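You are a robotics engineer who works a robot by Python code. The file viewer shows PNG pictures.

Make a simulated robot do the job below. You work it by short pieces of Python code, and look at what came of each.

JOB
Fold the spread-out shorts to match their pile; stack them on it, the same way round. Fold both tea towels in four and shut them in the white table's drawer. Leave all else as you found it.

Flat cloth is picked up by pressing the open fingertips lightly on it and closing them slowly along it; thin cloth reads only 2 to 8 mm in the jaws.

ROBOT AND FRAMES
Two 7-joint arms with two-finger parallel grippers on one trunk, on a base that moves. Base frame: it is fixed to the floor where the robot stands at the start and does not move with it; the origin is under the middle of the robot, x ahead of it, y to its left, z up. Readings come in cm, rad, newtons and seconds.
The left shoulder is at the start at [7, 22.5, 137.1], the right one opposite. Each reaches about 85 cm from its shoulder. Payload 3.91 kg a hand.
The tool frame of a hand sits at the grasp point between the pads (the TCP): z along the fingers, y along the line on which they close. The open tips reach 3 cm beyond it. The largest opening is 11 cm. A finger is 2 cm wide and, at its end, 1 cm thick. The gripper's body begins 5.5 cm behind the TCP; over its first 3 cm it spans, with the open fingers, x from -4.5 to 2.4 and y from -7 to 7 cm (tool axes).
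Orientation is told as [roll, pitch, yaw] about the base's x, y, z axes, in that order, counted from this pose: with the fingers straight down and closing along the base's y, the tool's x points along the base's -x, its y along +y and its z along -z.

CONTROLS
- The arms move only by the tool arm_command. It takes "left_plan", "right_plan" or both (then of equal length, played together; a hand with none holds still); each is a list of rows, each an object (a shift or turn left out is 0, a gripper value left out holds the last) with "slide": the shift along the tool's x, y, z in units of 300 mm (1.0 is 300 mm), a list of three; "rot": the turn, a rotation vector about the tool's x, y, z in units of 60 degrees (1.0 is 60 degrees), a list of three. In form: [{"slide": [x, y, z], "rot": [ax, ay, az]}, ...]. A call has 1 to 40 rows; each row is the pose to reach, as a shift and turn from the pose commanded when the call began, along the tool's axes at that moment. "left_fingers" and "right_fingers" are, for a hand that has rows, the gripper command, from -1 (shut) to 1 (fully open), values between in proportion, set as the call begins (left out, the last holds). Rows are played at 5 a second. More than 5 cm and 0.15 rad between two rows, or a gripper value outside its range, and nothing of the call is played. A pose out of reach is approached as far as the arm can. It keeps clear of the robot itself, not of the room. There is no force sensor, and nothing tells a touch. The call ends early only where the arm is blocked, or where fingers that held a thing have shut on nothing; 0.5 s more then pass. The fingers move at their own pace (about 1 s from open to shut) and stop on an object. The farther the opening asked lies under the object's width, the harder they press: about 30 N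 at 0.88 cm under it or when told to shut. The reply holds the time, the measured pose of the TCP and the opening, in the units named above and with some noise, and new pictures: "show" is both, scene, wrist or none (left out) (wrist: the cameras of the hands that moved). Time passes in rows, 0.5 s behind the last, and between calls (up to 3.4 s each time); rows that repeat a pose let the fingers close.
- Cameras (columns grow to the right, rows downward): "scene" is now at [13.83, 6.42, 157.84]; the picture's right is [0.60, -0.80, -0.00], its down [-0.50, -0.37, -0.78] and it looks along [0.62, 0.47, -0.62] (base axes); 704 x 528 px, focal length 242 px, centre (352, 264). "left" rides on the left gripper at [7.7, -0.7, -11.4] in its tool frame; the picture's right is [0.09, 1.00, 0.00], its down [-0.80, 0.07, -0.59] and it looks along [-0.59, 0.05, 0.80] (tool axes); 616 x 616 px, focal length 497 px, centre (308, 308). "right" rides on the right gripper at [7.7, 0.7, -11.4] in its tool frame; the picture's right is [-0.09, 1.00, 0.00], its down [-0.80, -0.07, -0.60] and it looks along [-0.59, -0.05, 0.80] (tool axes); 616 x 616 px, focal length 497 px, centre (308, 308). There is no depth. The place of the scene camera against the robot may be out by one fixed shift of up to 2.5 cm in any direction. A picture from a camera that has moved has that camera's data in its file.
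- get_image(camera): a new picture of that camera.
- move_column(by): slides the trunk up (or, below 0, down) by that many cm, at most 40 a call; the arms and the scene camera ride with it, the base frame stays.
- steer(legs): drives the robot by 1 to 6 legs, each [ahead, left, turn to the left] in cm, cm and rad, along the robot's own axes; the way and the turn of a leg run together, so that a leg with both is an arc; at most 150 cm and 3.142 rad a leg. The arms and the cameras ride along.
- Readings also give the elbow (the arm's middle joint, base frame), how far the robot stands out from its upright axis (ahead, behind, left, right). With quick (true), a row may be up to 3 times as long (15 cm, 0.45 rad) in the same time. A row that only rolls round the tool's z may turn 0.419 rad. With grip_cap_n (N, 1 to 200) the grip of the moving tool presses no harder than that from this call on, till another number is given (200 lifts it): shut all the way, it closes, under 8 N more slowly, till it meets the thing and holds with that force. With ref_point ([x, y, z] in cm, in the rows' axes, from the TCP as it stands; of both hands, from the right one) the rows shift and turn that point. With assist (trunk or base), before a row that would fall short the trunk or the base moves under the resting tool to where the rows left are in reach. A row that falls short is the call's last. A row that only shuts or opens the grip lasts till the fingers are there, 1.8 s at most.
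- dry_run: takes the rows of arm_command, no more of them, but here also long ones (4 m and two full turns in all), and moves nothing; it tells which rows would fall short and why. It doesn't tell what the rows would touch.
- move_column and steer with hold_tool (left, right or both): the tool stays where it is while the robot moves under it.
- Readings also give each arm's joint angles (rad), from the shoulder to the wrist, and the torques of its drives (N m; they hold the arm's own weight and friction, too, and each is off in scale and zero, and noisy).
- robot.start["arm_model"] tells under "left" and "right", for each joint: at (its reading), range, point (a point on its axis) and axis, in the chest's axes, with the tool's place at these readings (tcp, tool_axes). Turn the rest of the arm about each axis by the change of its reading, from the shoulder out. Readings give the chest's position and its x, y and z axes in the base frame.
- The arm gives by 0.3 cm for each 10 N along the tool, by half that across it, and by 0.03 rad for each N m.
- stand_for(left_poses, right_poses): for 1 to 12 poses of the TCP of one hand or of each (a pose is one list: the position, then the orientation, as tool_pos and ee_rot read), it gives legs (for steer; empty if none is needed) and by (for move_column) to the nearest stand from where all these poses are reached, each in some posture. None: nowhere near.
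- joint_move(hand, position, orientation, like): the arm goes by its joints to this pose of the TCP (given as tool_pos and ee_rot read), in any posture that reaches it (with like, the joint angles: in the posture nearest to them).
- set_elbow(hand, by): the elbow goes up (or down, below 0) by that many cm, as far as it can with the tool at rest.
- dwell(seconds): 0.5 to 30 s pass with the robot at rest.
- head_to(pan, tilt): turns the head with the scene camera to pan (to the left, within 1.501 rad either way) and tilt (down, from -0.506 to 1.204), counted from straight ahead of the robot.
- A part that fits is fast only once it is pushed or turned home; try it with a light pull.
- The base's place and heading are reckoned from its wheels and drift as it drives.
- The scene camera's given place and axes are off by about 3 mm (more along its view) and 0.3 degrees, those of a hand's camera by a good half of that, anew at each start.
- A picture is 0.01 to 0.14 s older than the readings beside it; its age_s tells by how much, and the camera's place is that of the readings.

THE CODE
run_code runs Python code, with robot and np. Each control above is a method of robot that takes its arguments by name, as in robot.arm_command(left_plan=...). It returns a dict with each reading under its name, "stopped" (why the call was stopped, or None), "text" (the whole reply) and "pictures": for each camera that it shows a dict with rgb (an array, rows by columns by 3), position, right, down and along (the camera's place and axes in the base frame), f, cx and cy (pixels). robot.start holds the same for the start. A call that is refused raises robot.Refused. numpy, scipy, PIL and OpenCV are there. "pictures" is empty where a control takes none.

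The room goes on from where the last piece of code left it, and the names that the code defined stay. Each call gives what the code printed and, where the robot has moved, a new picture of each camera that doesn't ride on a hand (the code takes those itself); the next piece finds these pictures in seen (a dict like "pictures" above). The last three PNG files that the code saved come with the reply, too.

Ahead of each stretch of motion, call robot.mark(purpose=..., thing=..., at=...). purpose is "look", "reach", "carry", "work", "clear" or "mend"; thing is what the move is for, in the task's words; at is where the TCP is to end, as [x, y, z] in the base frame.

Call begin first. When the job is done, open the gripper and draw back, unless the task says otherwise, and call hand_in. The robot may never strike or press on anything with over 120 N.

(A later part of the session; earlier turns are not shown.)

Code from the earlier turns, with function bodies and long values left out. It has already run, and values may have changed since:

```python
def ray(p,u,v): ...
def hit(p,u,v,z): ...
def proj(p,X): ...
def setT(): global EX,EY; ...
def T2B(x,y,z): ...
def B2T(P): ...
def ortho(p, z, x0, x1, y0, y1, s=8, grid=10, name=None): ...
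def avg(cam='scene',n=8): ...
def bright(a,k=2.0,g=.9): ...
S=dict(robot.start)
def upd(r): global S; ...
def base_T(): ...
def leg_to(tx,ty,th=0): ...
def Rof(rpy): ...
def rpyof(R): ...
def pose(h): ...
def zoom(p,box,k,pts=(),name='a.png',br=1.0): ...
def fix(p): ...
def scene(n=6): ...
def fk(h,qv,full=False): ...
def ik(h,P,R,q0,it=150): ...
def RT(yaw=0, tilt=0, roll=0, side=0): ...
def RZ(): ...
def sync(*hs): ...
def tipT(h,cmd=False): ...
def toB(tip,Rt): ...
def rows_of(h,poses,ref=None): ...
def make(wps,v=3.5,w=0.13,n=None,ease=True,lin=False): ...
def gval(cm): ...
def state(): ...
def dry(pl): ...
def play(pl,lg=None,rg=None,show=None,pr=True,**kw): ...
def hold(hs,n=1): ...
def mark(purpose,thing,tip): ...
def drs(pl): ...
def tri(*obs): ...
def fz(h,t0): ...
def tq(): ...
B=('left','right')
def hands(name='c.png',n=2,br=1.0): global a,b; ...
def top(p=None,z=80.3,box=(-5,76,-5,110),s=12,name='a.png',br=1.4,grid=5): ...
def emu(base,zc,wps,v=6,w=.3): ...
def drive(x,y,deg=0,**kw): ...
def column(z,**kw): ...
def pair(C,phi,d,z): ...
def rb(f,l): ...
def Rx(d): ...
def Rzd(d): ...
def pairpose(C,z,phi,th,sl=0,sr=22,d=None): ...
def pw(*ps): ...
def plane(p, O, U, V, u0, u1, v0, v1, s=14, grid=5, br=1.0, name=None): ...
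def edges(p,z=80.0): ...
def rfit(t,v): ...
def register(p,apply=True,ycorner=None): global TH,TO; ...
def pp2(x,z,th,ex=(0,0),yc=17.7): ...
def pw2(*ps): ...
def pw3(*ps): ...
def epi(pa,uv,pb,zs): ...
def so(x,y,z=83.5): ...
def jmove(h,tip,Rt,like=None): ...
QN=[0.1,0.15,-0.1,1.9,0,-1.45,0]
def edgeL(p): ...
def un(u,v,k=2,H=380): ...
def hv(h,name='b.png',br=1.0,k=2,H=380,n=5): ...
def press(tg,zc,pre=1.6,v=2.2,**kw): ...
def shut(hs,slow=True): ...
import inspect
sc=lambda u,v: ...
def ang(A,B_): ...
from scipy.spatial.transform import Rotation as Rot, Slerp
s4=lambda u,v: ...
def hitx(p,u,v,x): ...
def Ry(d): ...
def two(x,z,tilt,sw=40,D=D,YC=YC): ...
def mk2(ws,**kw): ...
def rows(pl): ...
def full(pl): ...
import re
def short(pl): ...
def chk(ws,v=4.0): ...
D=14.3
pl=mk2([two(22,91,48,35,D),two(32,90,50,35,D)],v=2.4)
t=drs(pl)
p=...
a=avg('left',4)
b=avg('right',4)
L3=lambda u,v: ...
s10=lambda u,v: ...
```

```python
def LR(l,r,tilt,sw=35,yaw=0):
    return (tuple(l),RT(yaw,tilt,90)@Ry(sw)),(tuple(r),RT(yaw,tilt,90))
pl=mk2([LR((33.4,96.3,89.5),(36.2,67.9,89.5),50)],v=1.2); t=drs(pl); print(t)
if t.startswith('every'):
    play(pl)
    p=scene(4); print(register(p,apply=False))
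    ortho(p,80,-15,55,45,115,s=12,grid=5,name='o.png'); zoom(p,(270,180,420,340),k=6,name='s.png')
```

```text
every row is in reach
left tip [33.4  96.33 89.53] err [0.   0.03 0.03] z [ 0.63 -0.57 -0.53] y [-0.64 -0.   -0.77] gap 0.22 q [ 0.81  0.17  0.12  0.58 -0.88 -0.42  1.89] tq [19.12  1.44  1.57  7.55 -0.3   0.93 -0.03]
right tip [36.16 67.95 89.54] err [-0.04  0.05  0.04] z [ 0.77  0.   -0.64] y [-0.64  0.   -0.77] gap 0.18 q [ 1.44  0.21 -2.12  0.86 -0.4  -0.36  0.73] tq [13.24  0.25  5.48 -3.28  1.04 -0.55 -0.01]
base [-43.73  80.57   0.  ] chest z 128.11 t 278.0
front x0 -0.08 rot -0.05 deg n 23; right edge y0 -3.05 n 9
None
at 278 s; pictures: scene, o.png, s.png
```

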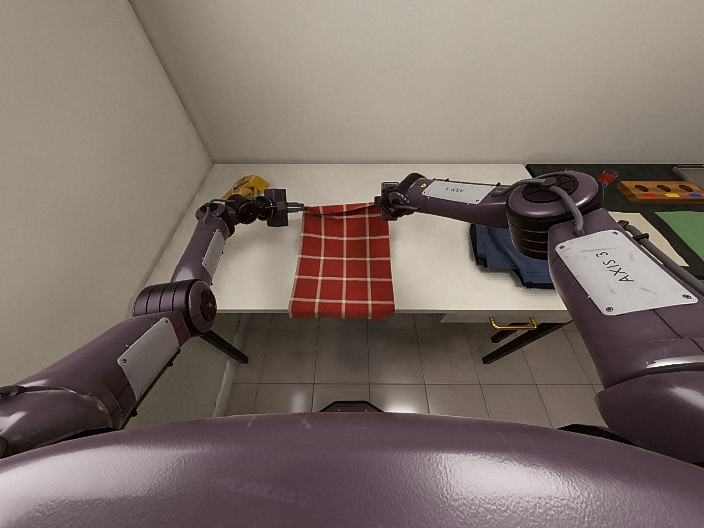

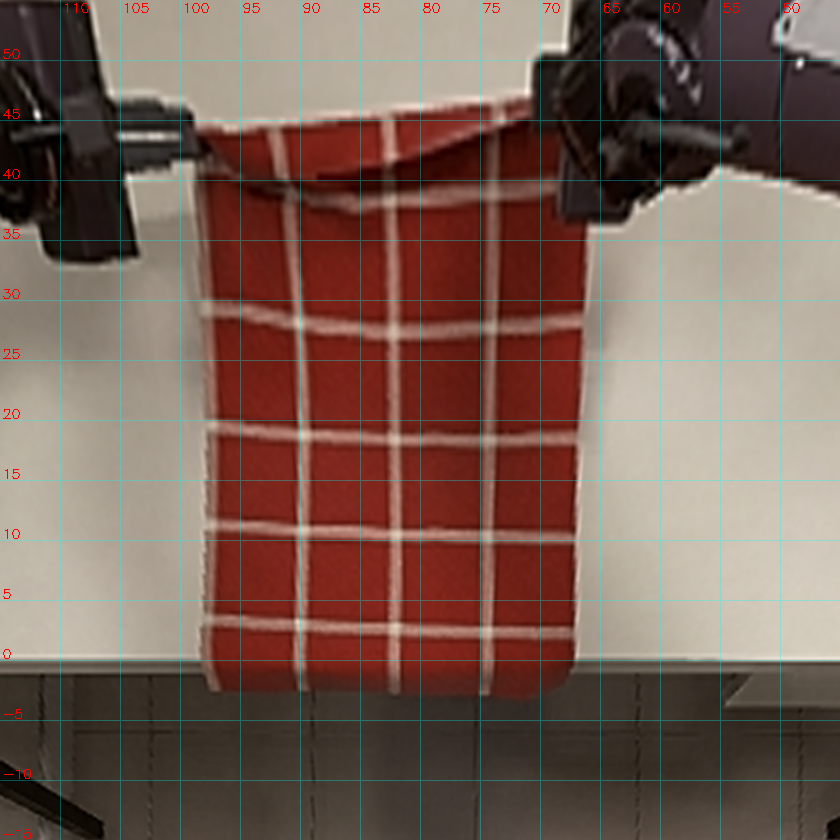

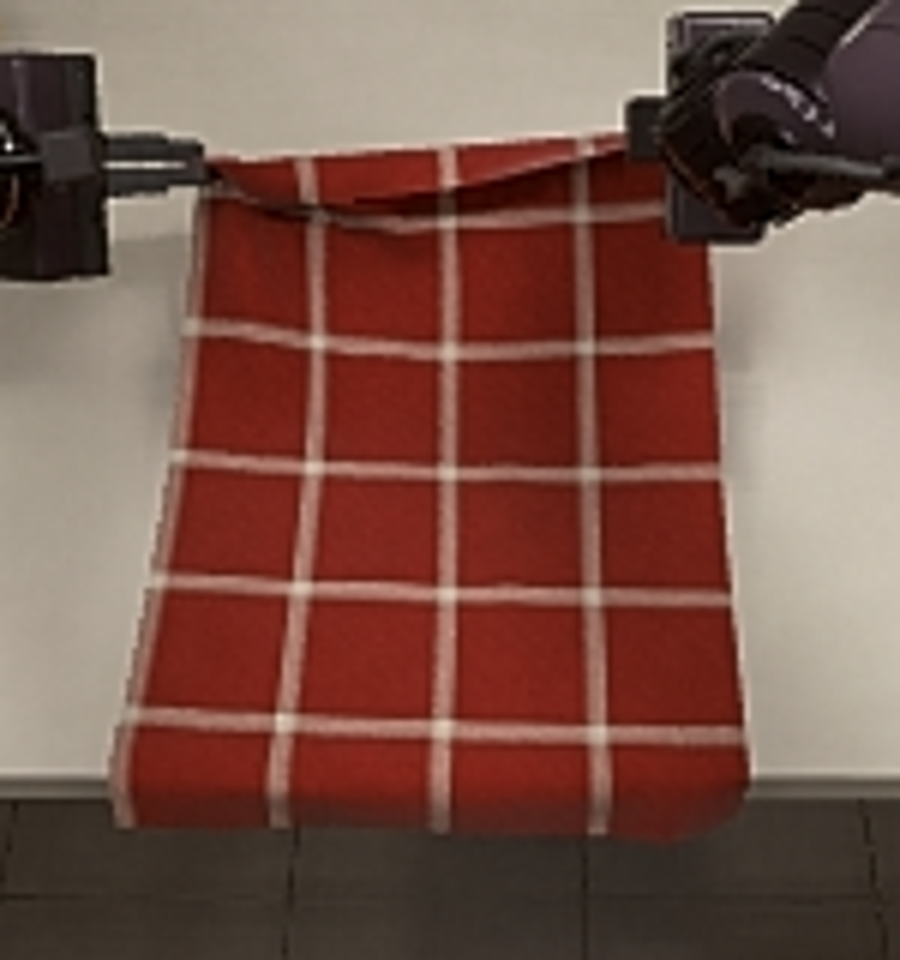

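```python
ws=[LR((26,96.6,93.5),(27,68,93.5),52),LR((18.5,96.7,95.5),(18.5,68.0,95.5),56),LR((1.0,96.8,83.0),(0.8,68.1,83.0),68)]
pl=mk2(ws,v=2.2); t=drs(pl); print(len(pl['left']),t)
if t.startswith('every'):
    mark('work','red tea towel: first fold',(0.8,68.1,83))
    play(pl)
    p=scene(4)
    ortho(p,80.4,-15,35,55,110,s=16,grid=5,name='o.png'); hands('h.png')
```

```text
23 every row is in reach
left tip [ 1.   96.8  83.01] err [0.   0.   0.01] z [ 0.76 -0.57 -0.31] y [-0.38  0.   -0.93] gap 0.22 q [-0.4  -0.05  0.42  1.73 -1.04 -0.1   1.66] tq [ 2.53  1.5   0.56  7.54 -0.26  1.14 -0.06]
right tip [ 0.83 68.09 83.  ] err [ 0.03 -0.01  0.  ] z [ 0.93 -0.   -0.38] y [-0.38 -0.   -0.93] gap 0.18 q [ 1.35  0.18 -2.56  1.87 -0.79 -1.65  1.75] tq [ 7.24  0.32  4.05  2.65 -0.25 -0.99 -0.04]
base [-43.73  80.57   0.  ] chest z 128.01 t 283.9
at 284 s; pictures: scene, o.png, h.png
```

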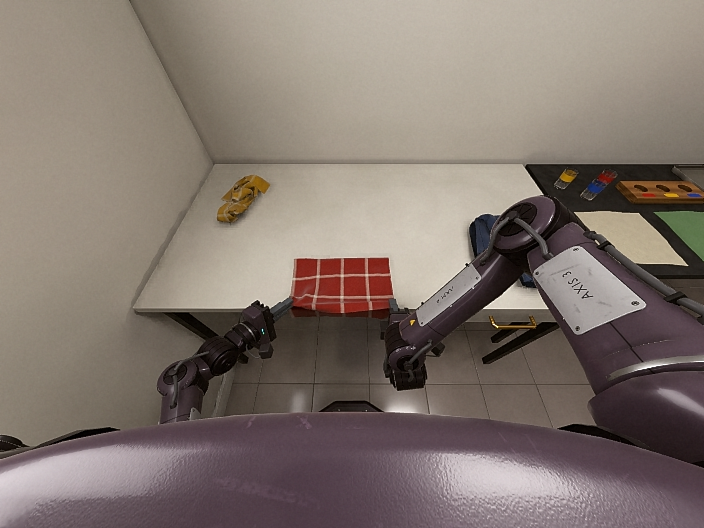

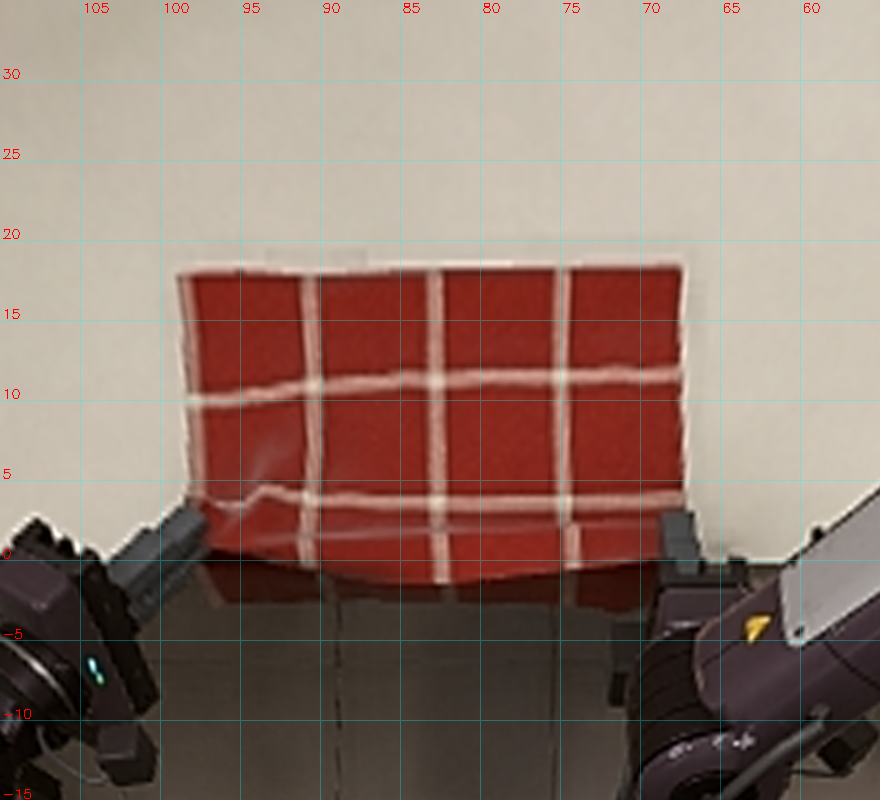

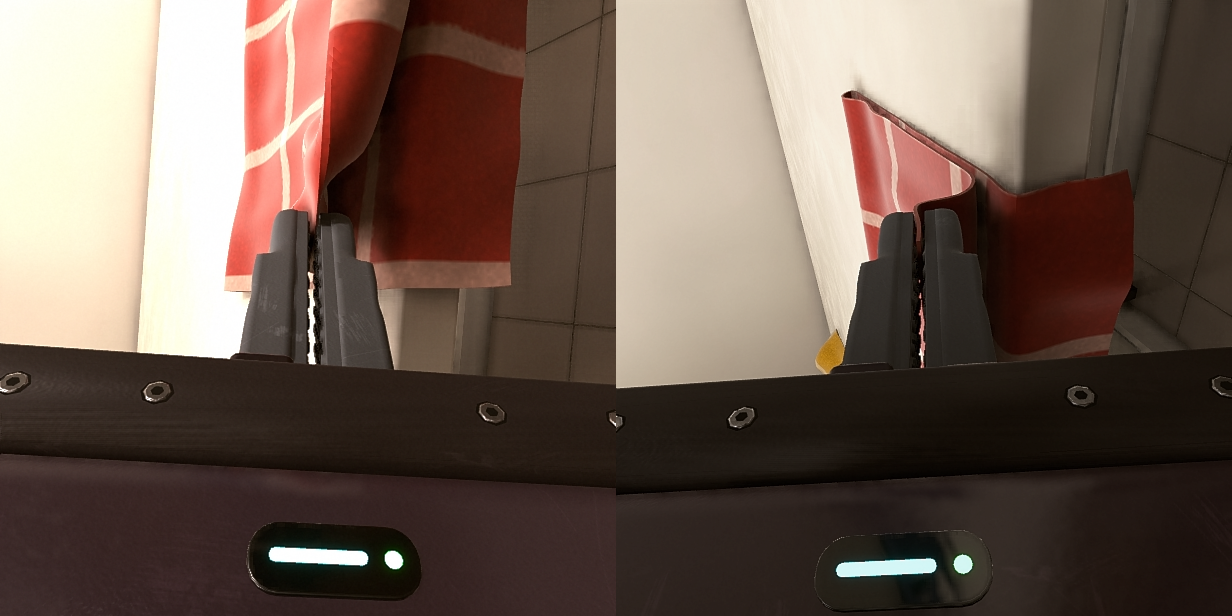

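```python
def hita(p,u,v,ax,val):
    o=B2T(np.array(p['position'])); 
    d=np.array(p['along'])+(u-p['cx'])/p['f']*np.array(p['right'])+(v-p['cy'])/p['f']*np.array(p['down'])
    d=B2T(np.array(p['position'])+d)-o
    return o+d*(val-o[ax])/d[ax]
a=avg('left',4); b=avg('right',4)
zoom(b,(200,60,616,380),3,name='r.png',br=1.3); zoom(a,(200,0,616,320),3,name='l.png')
for nm,uv in [('fold',(232,92)),('edge',(403,194)),('corner',(512,170)),('s1',(365,170)),('bend',(357,178)),('tip',(303,210))]:
    print(nm,np.round(hita(b,*uv,1,67.1),1))
for nm,uv in [('corner',(510,288)),('top',(225,291))]:
    print(nm,np.round(hita(a,*uv,1,98.2),1))
```

```text
fold [17.8 67.1 80.7]
edge [ 0.  67.1 79.9]
corner [-0.3 67.1 75.9]
s1 [ 2.5 67.1 80. ]
bend [ 2.  67.1 80.5]
tip [ 0.7 67.1 83.1]
corner [-3.9 98.2 79.2]
top [-323.7   98.2  176.4]
at 284 s; pictures: r.png, l.png
```

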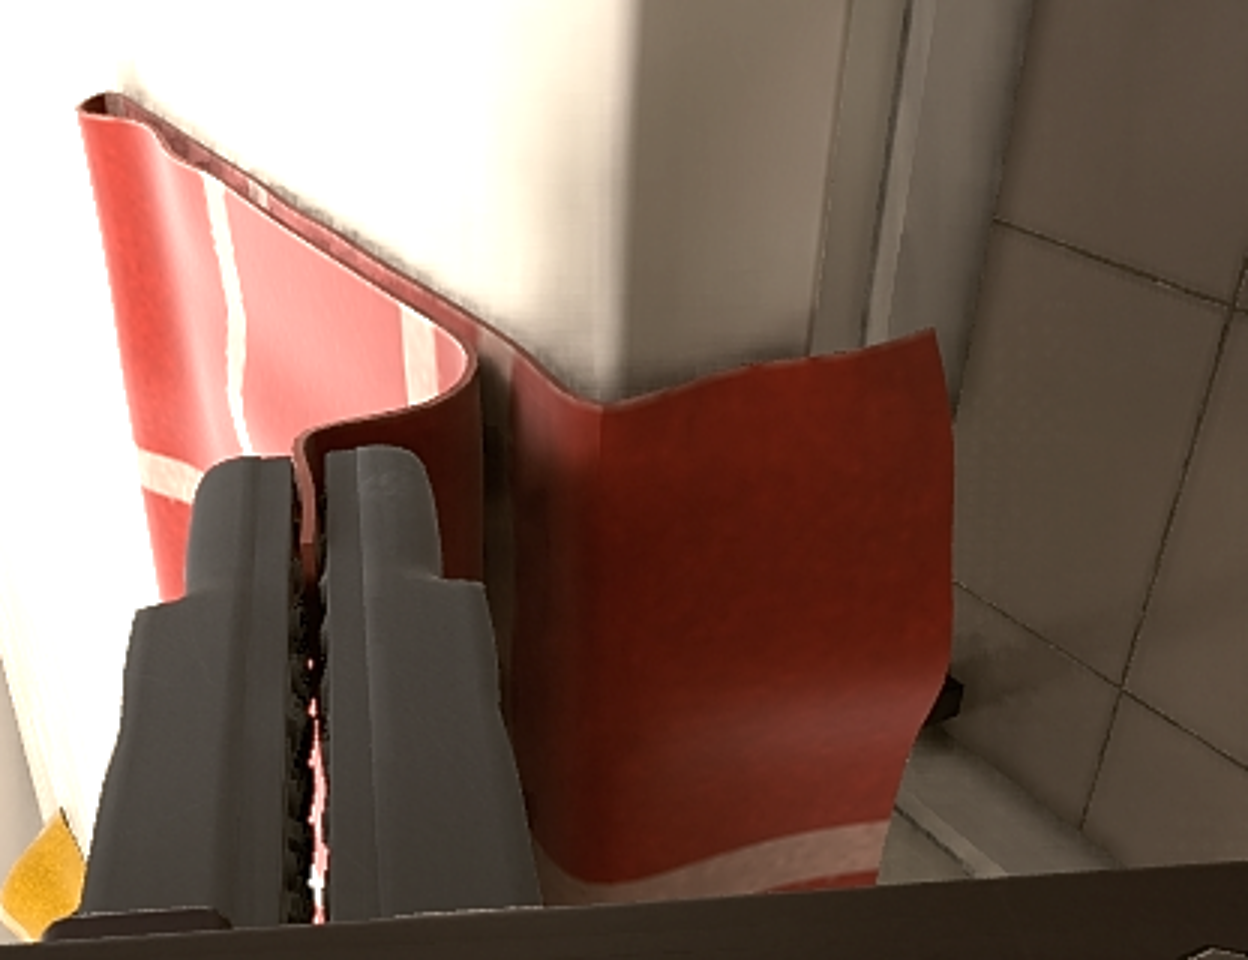

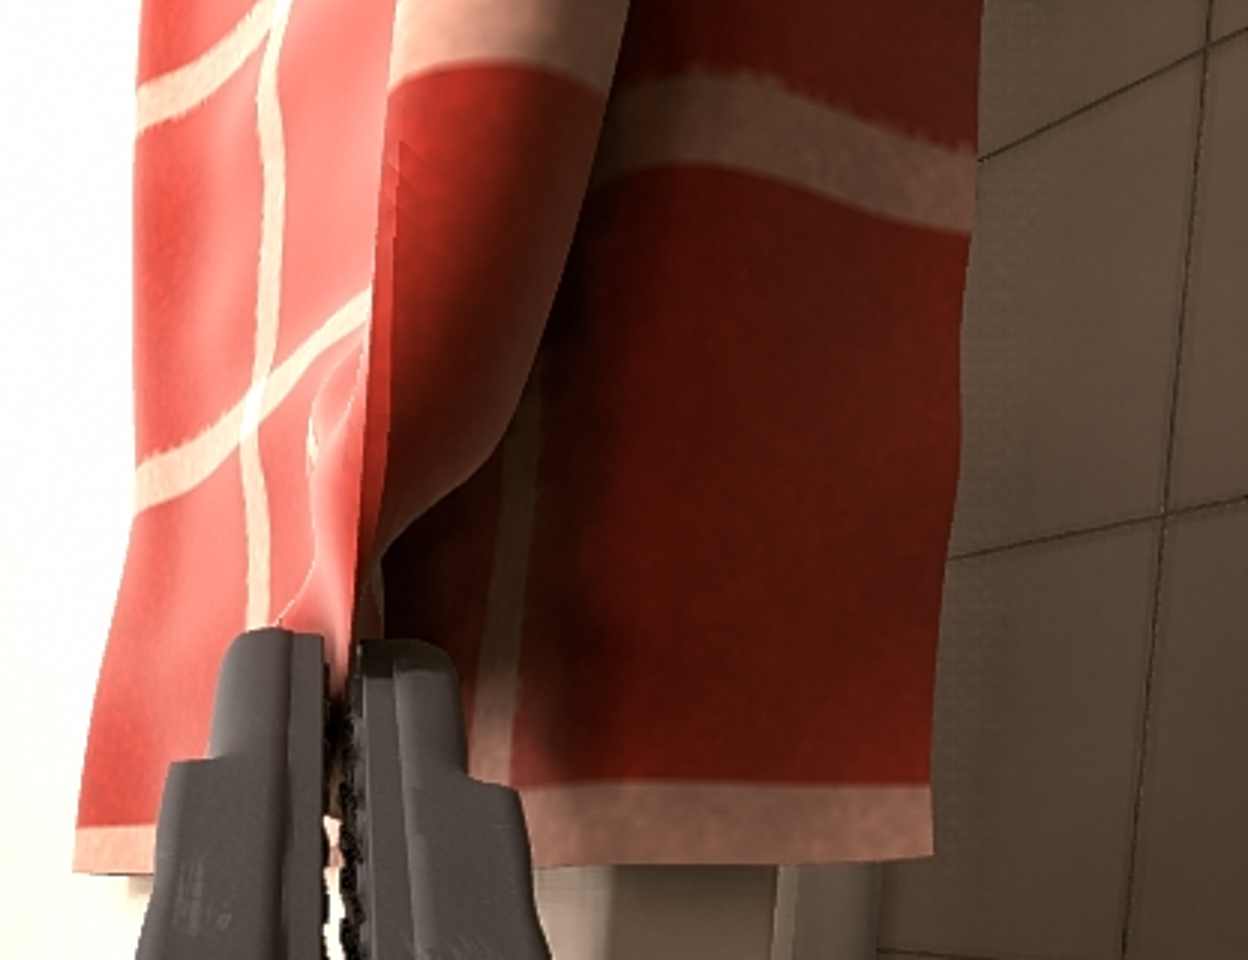

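```python
p=scene(6); zoom(p,(270,280,330,325),18,name='s.png',br=1.2)
print('bottom s1 left',np.round(hit2:=hita(a,*L3(495,760),2,80.15),1), np.round(hita(a,*L3(520,480),2,80.15),1))
print('bottom corner left on x=-0.7',np.round(hita(a,*L3(932,855),0,-0.7),1))
print('top s4 x long1',np.round(hita(a,*L3(250,410),2,80.5),1),'s4 near E1',np.round(hita(a,*L3(258,620),2,80.5),1))
print('fold left',np.round(hita(a,*L3(75,870),2,81),1))
zoom(a,(270,120,390,290),6,name='l.png',br=1.1)
```

```text
bottom s1 left [ 2.1 97.1 80.2] [ 2.  93.6 80.2]
bottom corner left on x=-0.7 [-0.7 97.9 75.7]
top s4 x long1 [10.5 90.7 80.5] s4 near E1 [ 9.4 94.4 80.5]
fold left [17.8 98.8 81. ]
at 284 s; pictures: s.png, l.png
```

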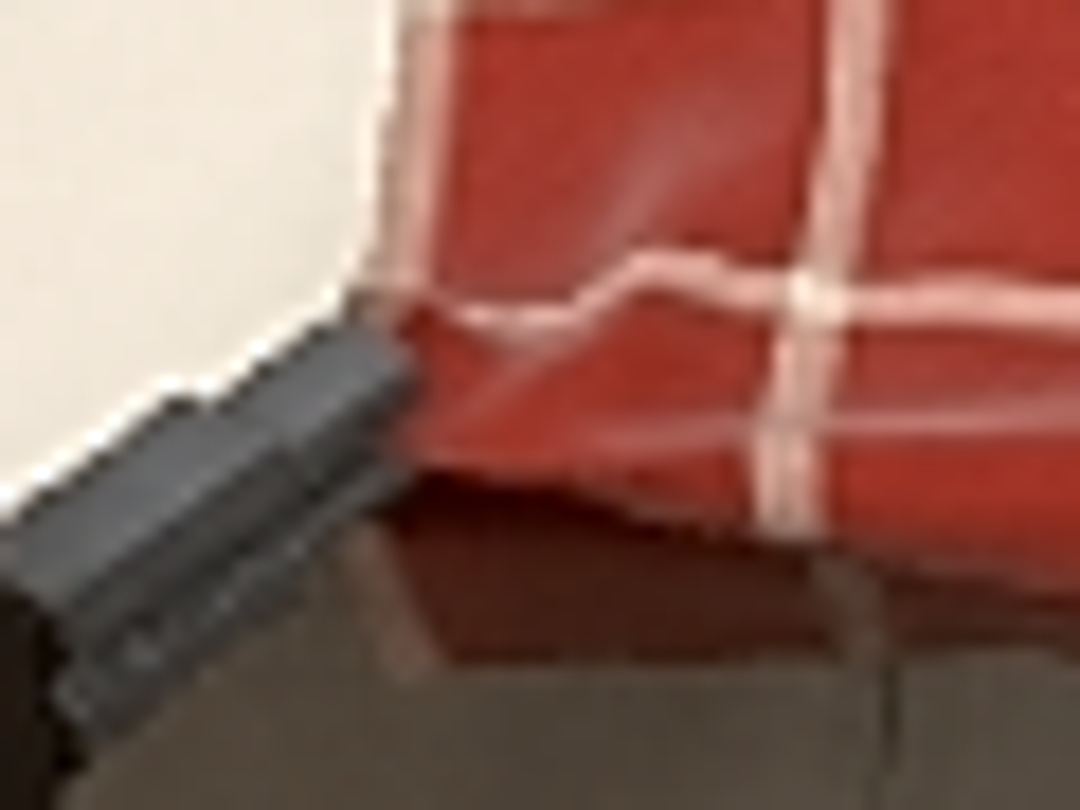

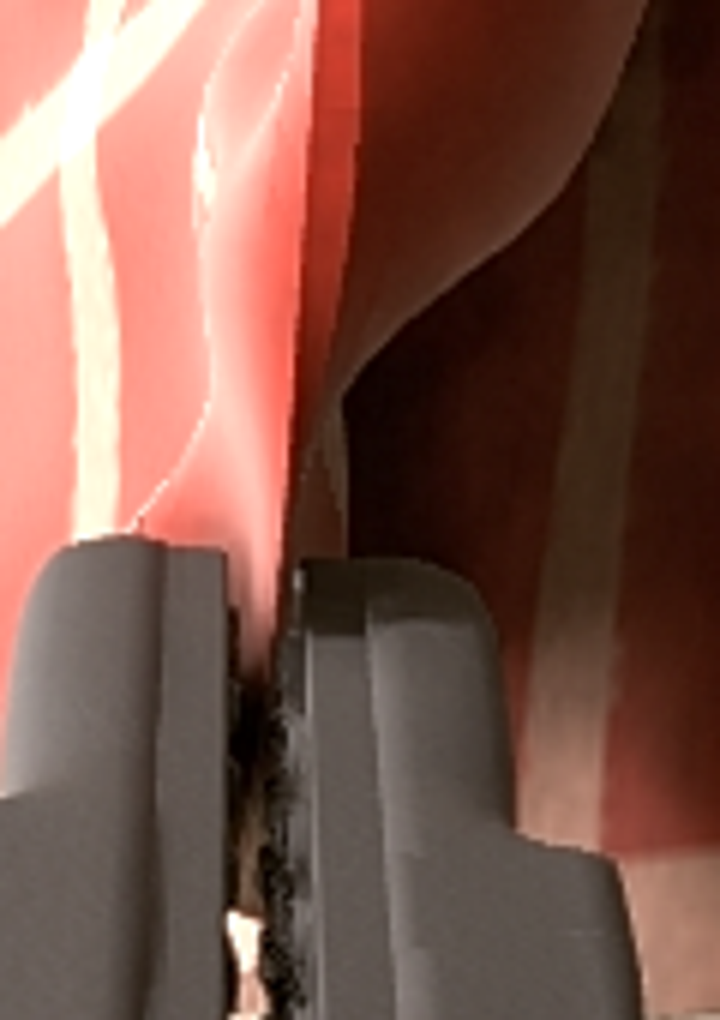

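```python
pl=mk2([LR((-0.9,96.8,81.8),(-2.2,68.1,81.4),70)],v=1.2); t=drs(pl); print(t)
if t.startswith('every'):
    play(pl,pr=False)
    mark('clear','red tea towel',(-7,68,84))
    play(hold(B,1),lg=1.8,rg=1.8,pr=False)
    pl=mk2([LR((-3.5,98.5,82.4),(-5.2,68.1,82.0),70),LR((-4.5,100,86),(-6,67.5,86),66)],v=1.8); t=drs(pl); print(t)
    if t.startswith('every'): play(pl)
    p=scene(4)
    ortho(p,80.4,-15,35,55,110,s=16,grid=5,name='o.png'); hands('h.png')
```

```text
every row is in reach
every row is in reach
left tip [ -4.52 100.08  85.97] err [-0.02  0.08 -0.03] z [ 0.75 -0.57 -0.33] y [-0.41 -0.   -0.91] gap 1.84 q [-0.56 -0.02  0.53  1.92 -1.14 -0.05  1.79] tq [ 0.6   2.12  1.26  6.37 -0.09  1.21 -0.1 ]
right tip [-5.99 67.51 86.08] err [0.01 0.01 0.08] z [ 0.91  0.   -0.41] y [-0.41  0.   -0.91] gap 1.78 q [ 1.27  0.37 -2.45  2.1  -0.81 -1.85  1.62] tq [ 5.41 -0.11  3.77  3.7   0.04 -0.97 -0.04]
base [-43.73  80.57   0.  ] chest z 127.99 t 291.9
at 293 s; pictures: scene, o.png, h.png
```

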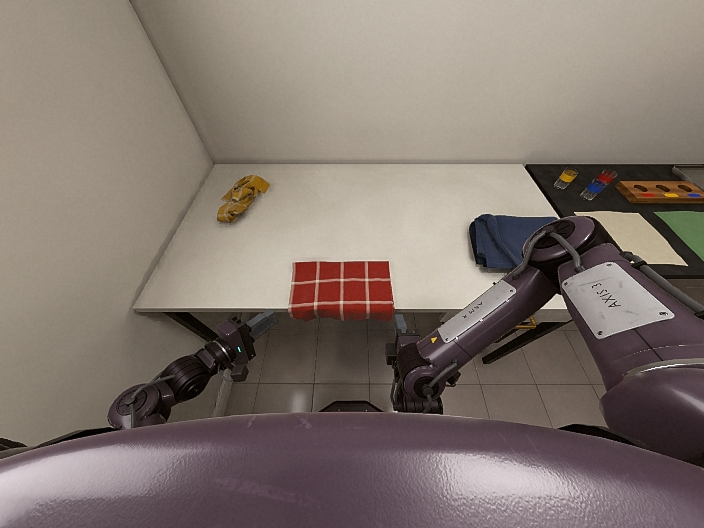

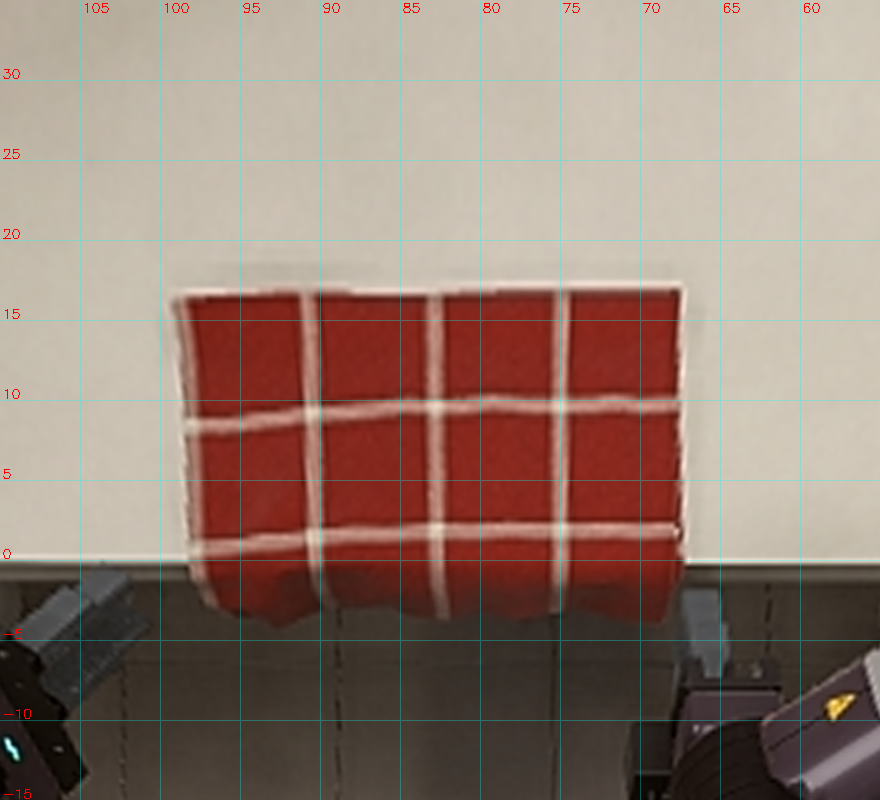

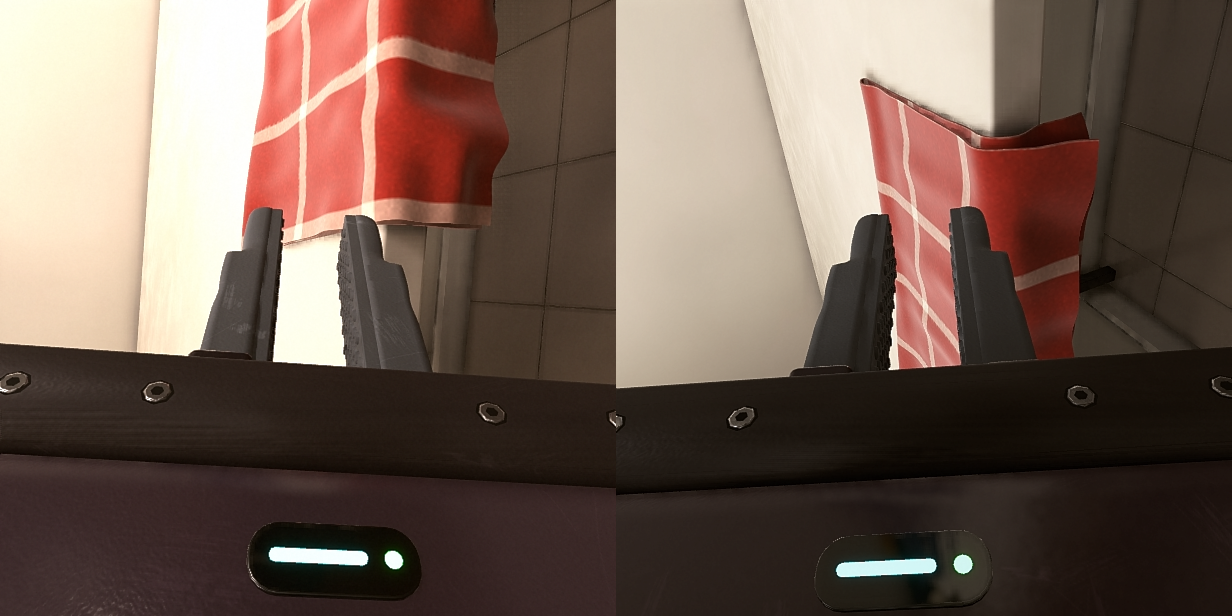

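```python
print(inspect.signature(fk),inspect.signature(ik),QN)
print({k:(v if not isinstance(v,dict) else {kk:vv for kk,vv in v.items()}) for k,v in S.items() if k not in('pictures','text')})
p=scene(4); ortho(p,80.4,-15,35,55,110,s=16,grid=5,name='o.png')
```

```text
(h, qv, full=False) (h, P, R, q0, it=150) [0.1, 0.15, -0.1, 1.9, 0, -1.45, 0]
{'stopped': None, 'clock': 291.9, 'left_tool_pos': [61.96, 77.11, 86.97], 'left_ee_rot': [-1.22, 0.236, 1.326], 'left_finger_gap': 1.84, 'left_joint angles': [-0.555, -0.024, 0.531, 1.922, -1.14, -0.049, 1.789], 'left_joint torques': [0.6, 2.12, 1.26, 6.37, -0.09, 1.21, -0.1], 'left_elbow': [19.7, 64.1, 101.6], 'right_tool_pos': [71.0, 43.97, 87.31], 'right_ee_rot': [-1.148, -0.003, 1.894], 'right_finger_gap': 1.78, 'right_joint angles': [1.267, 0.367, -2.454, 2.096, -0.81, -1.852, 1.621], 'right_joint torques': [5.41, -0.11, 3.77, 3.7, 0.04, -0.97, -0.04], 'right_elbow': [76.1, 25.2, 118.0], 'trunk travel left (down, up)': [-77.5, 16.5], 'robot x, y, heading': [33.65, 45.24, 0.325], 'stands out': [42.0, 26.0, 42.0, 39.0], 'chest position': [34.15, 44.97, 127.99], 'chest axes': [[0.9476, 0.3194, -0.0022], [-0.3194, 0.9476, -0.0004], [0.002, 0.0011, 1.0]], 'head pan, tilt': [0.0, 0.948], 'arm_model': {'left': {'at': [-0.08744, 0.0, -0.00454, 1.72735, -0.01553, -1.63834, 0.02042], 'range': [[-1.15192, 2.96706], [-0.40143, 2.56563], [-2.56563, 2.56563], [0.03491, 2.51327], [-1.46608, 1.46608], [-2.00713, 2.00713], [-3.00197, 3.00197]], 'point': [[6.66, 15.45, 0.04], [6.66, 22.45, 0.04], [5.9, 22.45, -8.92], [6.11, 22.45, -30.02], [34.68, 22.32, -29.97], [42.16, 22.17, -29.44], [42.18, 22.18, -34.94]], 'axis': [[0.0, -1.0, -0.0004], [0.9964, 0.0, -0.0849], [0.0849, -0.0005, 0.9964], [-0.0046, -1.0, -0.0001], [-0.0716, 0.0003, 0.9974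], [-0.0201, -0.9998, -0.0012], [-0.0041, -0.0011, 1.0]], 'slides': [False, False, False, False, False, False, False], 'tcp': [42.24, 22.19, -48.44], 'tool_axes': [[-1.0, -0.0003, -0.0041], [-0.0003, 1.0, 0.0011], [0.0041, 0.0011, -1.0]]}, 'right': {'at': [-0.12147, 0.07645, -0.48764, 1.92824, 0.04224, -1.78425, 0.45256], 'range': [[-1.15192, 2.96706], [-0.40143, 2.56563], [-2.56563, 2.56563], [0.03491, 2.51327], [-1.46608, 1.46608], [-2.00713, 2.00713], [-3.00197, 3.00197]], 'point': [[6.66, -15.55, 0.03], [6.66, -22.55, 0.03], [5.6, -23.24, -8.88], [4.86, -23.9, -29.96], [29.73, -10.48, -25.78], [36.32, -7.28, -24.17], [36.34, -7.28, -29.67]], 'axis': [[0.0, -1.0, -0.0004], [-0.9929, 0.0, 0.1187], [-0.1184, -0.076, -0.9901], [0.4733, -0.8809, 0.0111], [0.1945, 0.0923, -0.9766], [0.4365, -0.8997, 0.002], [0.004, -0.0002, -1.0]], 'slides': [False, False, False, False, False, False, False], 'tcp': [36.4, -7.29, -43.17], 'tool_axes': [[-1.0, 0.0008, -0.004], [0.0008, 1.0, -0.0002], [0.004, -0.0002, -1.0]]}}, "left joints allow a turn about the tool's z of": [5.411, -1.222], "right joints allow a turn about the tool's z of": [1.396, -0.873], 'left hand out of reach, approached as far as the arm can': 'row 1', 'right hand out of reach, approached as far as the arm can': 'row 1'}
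at 293 s; pictures: o.png
```

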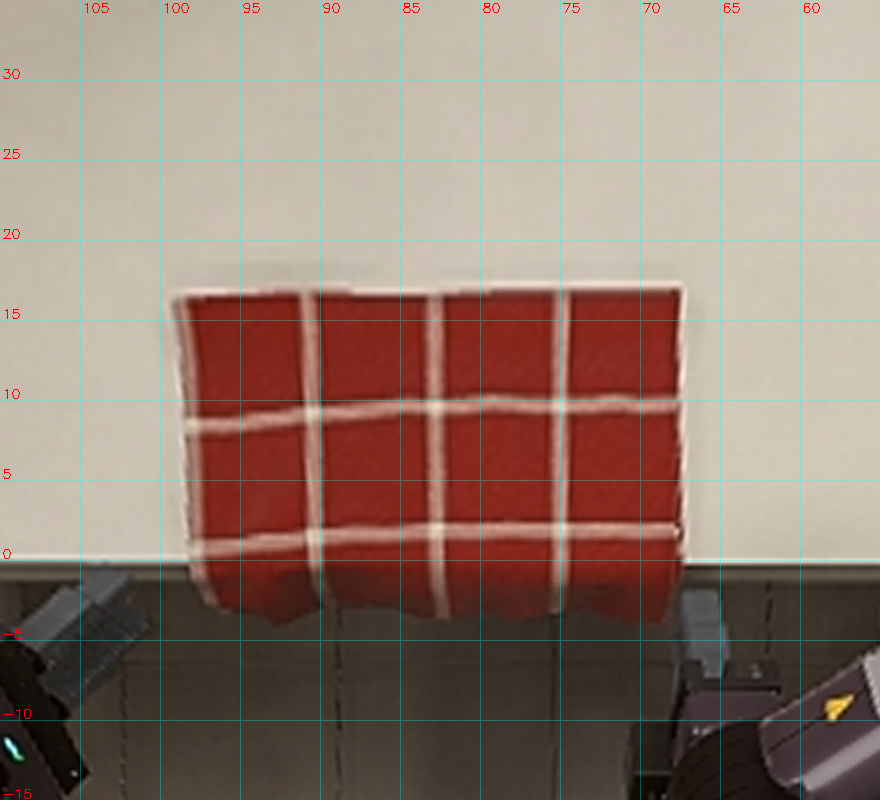

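```python
print(fk('right',np.array(S['right_joint angles'])))
r_=fk('right',np.array(S['right_joint angles']),full=True); print(len(r_), r_[-1])
print(base_T())
print(ik('right',np.array([30,-40,-50.]),RT(-40,75,90),np.array([0,0.2,0,1.2,0,0,1.5])))
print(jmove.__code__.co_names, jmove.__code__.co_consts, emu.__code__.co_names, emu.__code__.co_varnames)
```

```text
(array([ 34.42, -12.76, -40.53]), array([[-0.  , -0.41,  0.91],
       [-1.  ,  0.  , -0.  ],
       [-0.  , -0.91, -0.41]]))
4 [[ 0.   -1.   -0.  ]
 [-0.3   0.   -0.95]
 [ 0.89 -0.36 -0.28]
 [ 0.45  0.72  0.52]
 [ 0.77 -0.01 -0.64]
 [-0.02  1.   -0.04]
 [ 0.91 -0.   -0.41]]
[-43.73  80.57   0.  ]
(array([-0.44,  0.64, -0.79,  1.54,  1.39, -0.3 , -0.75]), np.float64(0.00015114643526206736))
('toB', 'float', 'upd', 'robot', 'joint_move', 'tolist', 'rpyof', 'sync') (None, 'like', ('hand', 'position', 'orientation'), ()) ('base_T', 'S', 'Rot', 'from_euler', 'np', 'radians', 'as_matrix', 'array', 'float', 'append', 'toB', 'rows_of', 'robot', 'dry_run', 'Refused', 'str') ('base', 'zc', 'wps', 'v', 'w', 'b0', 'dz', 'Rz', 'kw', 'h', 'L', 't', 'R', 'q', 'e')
at 293 s; pictures: none, as the robot has not moved
```

```python
def cf(base=None,zc=None):
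    bs=base_T() if base is None else base
    zc=S['chest position'][2] if zc is None else zc
    Rz_=Rot.from_euler('z',bs[2],degrees=True).as_matrix()
    return np.array([bs[0]+0.4*Rz_[0,0],bs[1]+0.4*Rz_[1,0]-0.3,zc]),Rz_
def fkT(h,q,base=None,zc=None):
    o,Rz_=cf(base,zc); r=fk(h,np.array(q),full=True)
    P=o+Rz_@r[0]; R=Rz_@r[1]
    return P+3*R[:,2],R,o+np.array(r[2])@Rz_.T
def ikT(h,tip,R,q0,base=None,zc=None):
    o,Rz_=cf(base,zc)
    return ik(h,Rz_.T@(np.array(tip)-3*R[:,2]-o),Rz_.T@R,np.array(q0,float))
q0=np.array(S['right_joint angles']); t,R,J=fkT('right',q0); print(t,tipT('right')[0]); print(np.round(J,1))
pre=(-13,36.5,75); 
for R_ in (RT(-35,72,90),RT(-35,72,-90)):
  for seed in ([0,0.3,0,1.3,0,0,1.5],[-0.4,0.2,-0.5,1.4,0.5,0,0.5],[-0.4,0.2,-0.5,1.4,0.5,0,-1.5],[0.8,0.3,-1.5,1.3,0,-1,1.5]):
    q,e=ikT('right',pre,R_,seed); t,R,J=fkT('right',q)
    print(np.round(q,2),round(e,3),'elbow',np.round(J[3],0))
q,e=ikT('right',pre,RT(-35,72,90),[-0.4,0.2,-0.5,1.4,0.5,0,0.5])
for s in np.linspace(0,1,11):
    t,R,J=fkT('right',q0+(q-q0)*s); print(round(s,1),np.round(t,0),np.round(J[3],0),np.round(J[5],0))
```

```text
[-6.18 67.51 86.25] [-5.99 67.51 86.08]
[[-36.7  64.7 128. ]
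 [-36.7  57.7 128. ]
 [-28.7  54.5 125.5]
 [-10.   48.1 118.1]
 [-21.5  67.8 100.9]
 [-26.3  67.5  95.2]
 [-21.3  67.5  92.9]]
[-0.57  0.66 -0.66  1.52  1.22 -0.19 -0.65] 0.001 elbow [-48.  40. 107.]
[-0.61  0.62 -0.58  1.53  1.17 -0.15 -0.68] 0.0 elbow [-50.  41. 106.]
[-0.76  0.23 -0.07  1.61  0.72  0.15 -0.98] 0.0 elbow [-55.  51. 105.]
[ 0.89  0.7  -2.52  1.57 -1.   -1.84  2.35] 0.006 elbow [-19.  39. 112.]
[-0.73 -0.1   0.27  1.66  0.3   0.27  1.87] 0.008 elbow [-55.  60. 104.]
[-0.75 -0.03  0.2   1.65  0.4   0.25  1.93] 0.0 elbow [-56.  58. 105.]
[ 0.35  0.99 -2.07  1.38  1.31 -0.82 -2.85] 8.138 elbow [-31.  34. 111.]
[-0.34  0.82 -1.07  1.47  1.42 -0.42  2.61] 0.0 elbow [-43.  37. 107.]
0.0 [-6. 68. 86.] [-10.  48. 118.] [-26.  68.  95.]
0.1 [-10.  72.  81.] [-12.  48. 114.] [-27.  73.  95.]
0.2 [-14.  77.  78.] [-15.  47. 110.] [-27.  77.  95.]
0.3 [-15.  82.  76.] [-19.  47. 106.] [-26.  80.  95.]
0.4 [-15.  86.  75.] [-23.  46. 104.] [-23.  81.  95.]
0.5 [-11.  86.  74.] [-28.  45. 102.] [-21.  79.  93.]
0.6 [-8. 82. 73.] [-32.  44. 101.] [-19.  76.  90.]
0.7 [-5. 74. 71.] [-37.  44. 101.] [-19.  71.  87.]
0.8 [-5. 62. 70.] [-41.  43. 102.] [-21.  64.  84.]
0.9 [-7. 49. 71.] [-46.  42. 104.] [-25.  56.  82.]
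1.0 [-13.  37.  75.] [-50.  41. 106.] [-30.  48.  82.]
at 293 s; pictures: none, as the robot has not moved
```

```python
def c1(h,wps,v=4.5,w=0.14):
    pl=make({h:wps},v=v,w=w)
    print(len(pl[h]),re.sub(r'row (\d+), [\d, ]+',r'row \1.. ',drs(pl))[:230]); return pl
for yaw,tilt in ((0,55),(-15,55),(-30,55),(0,70),(-25,70),(-15,45)):
    R_=RT(yaw,tilt,90); d=R_[:,2]; g=np.array([-2.8,27.5,71.2])
    print(yaw,tilt,end=' ')
    c1('right',[((-12,50,84),RT(yaw/2,60,90)),(g-9*d,R_),(g,R_),(g+[-32,0,0],R_)])
```

```text
0 55 35 right hand would fall short: row 6.. (row 6: joint 3, 6 at its end (1 is at the shoulder); short by 1.0 cm and 0.0 rad; another posture of the arm reaches the last pose; with assist the robot looks for a place from whic
-15 55 34 right hand would fall short: row 9.. (row 9: joint 3, 5, 6 at its end (1 is at the shoulder); short by 2.6 cm and 0.017 rad; another posture of the arm reaches the last pose; with assist the robot looks for a place from which the 
-30 55 33 right hand would fall short: row 11.. (row 11: joint 3, 5 at its end (1 is at the shoulder); short by 2.0 cm and 0.017 rad; another posture of the arm reaches the last pose; with assist the robot looks for a place from which the r
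0 70 37 right hand would fall short: row 6.. (row 6: joint 3, 6 at its end (1 is at the shoulder); short by 0.7 cm and 0.0 rad; another posture of the arm reaches the last pose; with assist the robot looks for a place f
-25 70 35 right hand would fall short: row 12.. (row 12: joint 3, 5, 6 at its end (1 is at the shoulder); short by 2.0 cm and 0.017 rad; another posture of the arm reaches the last pose; with assist the robot looks for a place from which th
-15 45 33 right hand would fall short: row 8.. (row 8: joint 3, 6 at its end (1 is at the shoulder); short by 1.3 cm and 0.0 rad; another posture of the arm reaches the last pose; with assist the robot looks for a place from which the rows
at 293 s; pictures: scene
```

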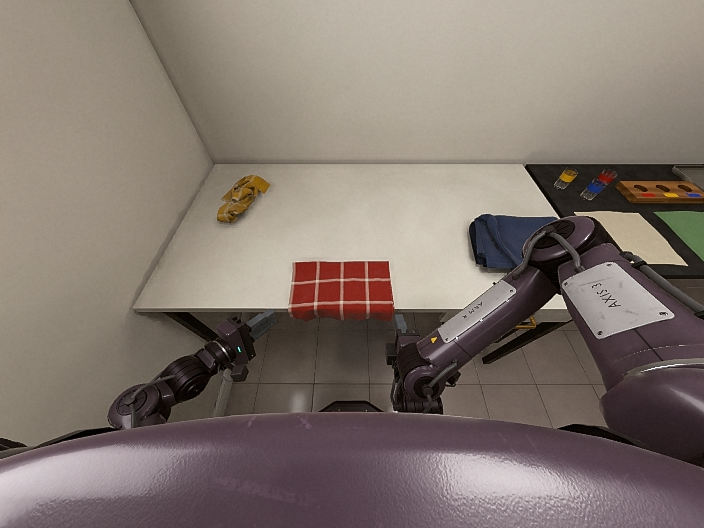

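```python
rng=np.array(robot.start['arm_model']['right']['range'])
def toolpts(t,R):
    tcp=t-3*R[:,2]
    L=[(0,0,3),(-4.5,7,-5.5),(-4.5,-7,-5.5),(2.4,7,-5.5),(2.4,-7,-5.5),(10,0,-11)]
    return tcp+np.array(L)@R.T
def sweep(h,qa,qb,n=21):
    ta=fkT(h,qa)[0]; tb=fkT(h,qb)[0]; dev=0; clr=99; trunk=99; zmin=999
    for s in np.linspace(0,1,n):
        t,R,J=fkT(h,qa+(qb-qa)*s); u=np.clip((t-ta)@(tb-ta)/((tb-ta)@(tb-ta)),0,1); dev=max(dev,np.linalg.norm(t-ta-u*(tb-ta)))
        P=toolpts(t,R); 
        clr=min(clr,np.min(np.hypot(np.maximum(-P[:,0],0),np.maximum(P[:,2]-80,0))))
        zmin=min(zmin,t[2]); trunk=min(trunk,np.min(np.linalg.norm(np.vstack([J[3:],P])[:,:2]-base_T()[:2],axis=1)))
    return dev,clr,trunk,zmin
res=[]; rs=np.random.RandomState(0)
for yaw in (-40,-25,-10):
  for tilt in (30,45,60):
    for roll in (90,-90):
      R_=RT(yaw,tilt,roll); pre=np.array([-2.8,27.5,71.2])-13*R_[:,2]+[-4,0,0]
      for k in range(8):
        seed=np.array([rs.uniform(-.8,.6),rs.uniform(0.1,.9),rs.uniform(-1.5,.3),1.3,0,-0.3,rs.uniform(-2,2)])
        q,e=ikT('right',pre,R_,seed)
        if e<0.05 and np.all(q>rng[:,0]+.15) and np.all(q<rng[:,1]-.15):
            res.append((sweep('right',q0,q),yaw,tilt,roll,q,pre))
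res.sort(key=lambda r:r[0][0])
for r in res[:25]: print(np.round(r[0],1),r[1:4],np.round(r[4],2),np.round(fkT('right',r[4])[2][3]))
```

```text
[ 7.8  7.8 21.8 76.8] (-40, 30, -90) [ 0.77  1.74 -1.71  2.1  -0.25 -0.69 -2.44] [-39.  28. 130.]
[10.3  8.4 21.7 75.4] (-40, 30, -90) [ 0.39  1.74 -1.37  2.1  -0.23 -0.68 -2.39] [-37.  28. 131.]
[11.3  8.5 21.4 74.9] (-40, 30, -90) [ 0.22  1.75 -1.22  2.1  -0.21 -0.68 -2.37] [-37.  28. 131.]
[13.1  8.7 20.8 74.2] (-40, 30, 90) [-0.08  1.77 -0.95  2.1  -0.18 -0.67  0.82] [-35.  28. 132.]
[13.2  8.4 21.7 73.3] (-25, 30, -90) [ 0.33  1.82 -1.45  2.06  0.02 -0.46 -2.73] [-38.  28. 133.]
[13.3  8.7 20.7 74.1] (-40, 30, -90) [-0.12  1.78 -0.92  2.1  -0.18 -0.67 -2.31] [-35.  28. 133.]
[13.3  8.4 21.7 73.2] (-25, 30, 90) [ 0.31  1.82 -1.43  2.06  0.02 -0.46  0.41] [-38.  28. 133.]
[13.4  8.8 20.7 74.1] (-40, 30, 90) [-0.13  1.78 -0.92  2.1  -0.18 -0.67  0.83] [-35.  28. 133.]
[13.6  8.8 20.6 74. ] (-40, 30, 90) [-0.17  1.79 -0.88  2.1  -0.17 -0.67  0.84] [-35.  28. 133.]
[13.7  8.8 20.5 74. ] (-40, 30, 90) [-0.18  1.79 -0.87  2.1  -0.17 -0.67  0.84] [-34.  28. 133.]
[13.8  8.4 21.6 73. ] (-25, 30, -90) [ 0.24  1.83 -1.37  2.06  0.03 -0.46 -2.71] [-38.  28. 134.]
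[14.3  8.8 20.3 73.7] (-40, 30, 90) [-0.28  1.81 -0.78  2.1  -0.16 -0.67  0.86] [-34.  28. 133.]
[14.8  8.4 21.6 71.2] (-25, 45, 90) [ 0.41  1.63 -1.91  2.    0.77 -0.57  0.03] [-37.  28. 128.]
[14.9  8.8 20.1 73.5] (-40, 30, -90) [-0.38  1.84 -0.71  2.11 -0.14 -0.67 -2.25] [-33.  28. 134.]
[15.   8.8 19.1 72.6] (-40, 45, 90) [-0.14  1.53 -1.25  2.07  0.73 -0.91  0.13] [-36.  28. 125.]
[15.4  6.8 16.5 78. ] (-40, 30, 90) [-0.94  0.73  0.5   2.09 -0.56 -0.84  0.02] [-53.  37. 114.]
[15.5  8.6 21.  72.3] (-25, 30, 90) [-0.02  1.85 -1.16  2.06  0.08 -0.46  0.48] [-36.  28. 134.]
[15.7  8.8 18.6 72.4] (-40, 45, 90) [-0.29  1.52 -1.09  2.07  0.73 -0.91  0.12] [-37.  28. 125.]
[16.2  8.8 19.7 73.2] (-40, 30, -90) [-0.59  1.92 -0.56  2.11 -0.09 -0.66 -2.17] [-30.  29. 135.]
[17.2  8.5 21.4 70.5] (-10, 30, 90) [ 0.06  1.87 -1.3   1.97  0.19 -0.21  0.21] [-37.  29. 135.]
[17.4  8.5 21.4 70.4] (-10, 30, 90) [ 0.02  1.88 -1.27  1.97  0.2  -0.21  0.22] [-36.  29. 135.]
[17.5  8.5 21.3 70.4] (-10, 30, 90) [ 0.01  1.88 -1.26  1.97  0.2  -0.21  0.22] [-36.  29. 135.]
[17.5  8.8 20.3 71.6] (-25, 30, -90) [-0.34  1.91 -0.91  2.06  0.16 -0.47 -2.59] [-33.  29. 136.]
[17.5  8.8 20.2 71.6] (-25, 30, 90) [-0.35  1.91 -0.91  2.06  0.16 -0.47  0.56] [-33.  29. 136.]
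[17.7  8.8 20.2 71.6] (-25, 30, -90) [-0.38  1.92 -0.89  2.06  0.17 -0.47 -2.58] [-32.  29. 136.]
at 293 s; pictures: none, as the robot has not moved
```

```python
for tilt,sw in ((45,0),(45,20),(45,35),(38,20),(55,35)):
    R_=RT(0,tilt,90)@Ry(sw); d=R_[:,2]; g=np.array([-2.8,27.5,71.2])
    print(tilt,sw,end=' ')
    c1('right',[((-14,52,82),RT(0,28,90)@Ry(sw*.6)),(g-9*d,R_),(g,R_),(g+[-32,0,0],R_)])
```

```text
45 0 36 right hand would fall short: row 6.. (row 6: joint 3, 5 at its end (1 is at the shoulder); short by 0.7 cm and 0.035 rad; another posture of the arm reaches the last pose; with assist the robot looks for a place fro
45 20 35 right hand would fall short: row 8.. (row 8: joint 3 at its end (1 is at the shoulder); short by 0.5 cm and 0.017 rad; another posture of the arm reaches the last pose; with assist the robot looks for a place from which the r
45 35 34 right hand would fall short: row 14.. (row 14: joint 3 at its end (1 is at the shoulder); short by 2.8 cm and 0.052 rad; another posture of the arm reaches the last pose; with assist the robot looks for a place from which the rows
38 20 34 right hand would fall short: row 8.. (row 8: joint 3 at its end (1 is at the shoulder); short by 0.9 cm and 0.035 rad; another posture of the arm reaches the last pose; with assist the robot looks for a place from which the rows 
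55 35 35 right hand would fall short: row 14.. (row 14: joint 3 at its end (1 is at the shoulder); short by 0.9 cm and 0.017 rad; another posture of the arm reaches the last pose; with assist the robot looks for a place from which the rows
at 293 s; pictures: scene
```

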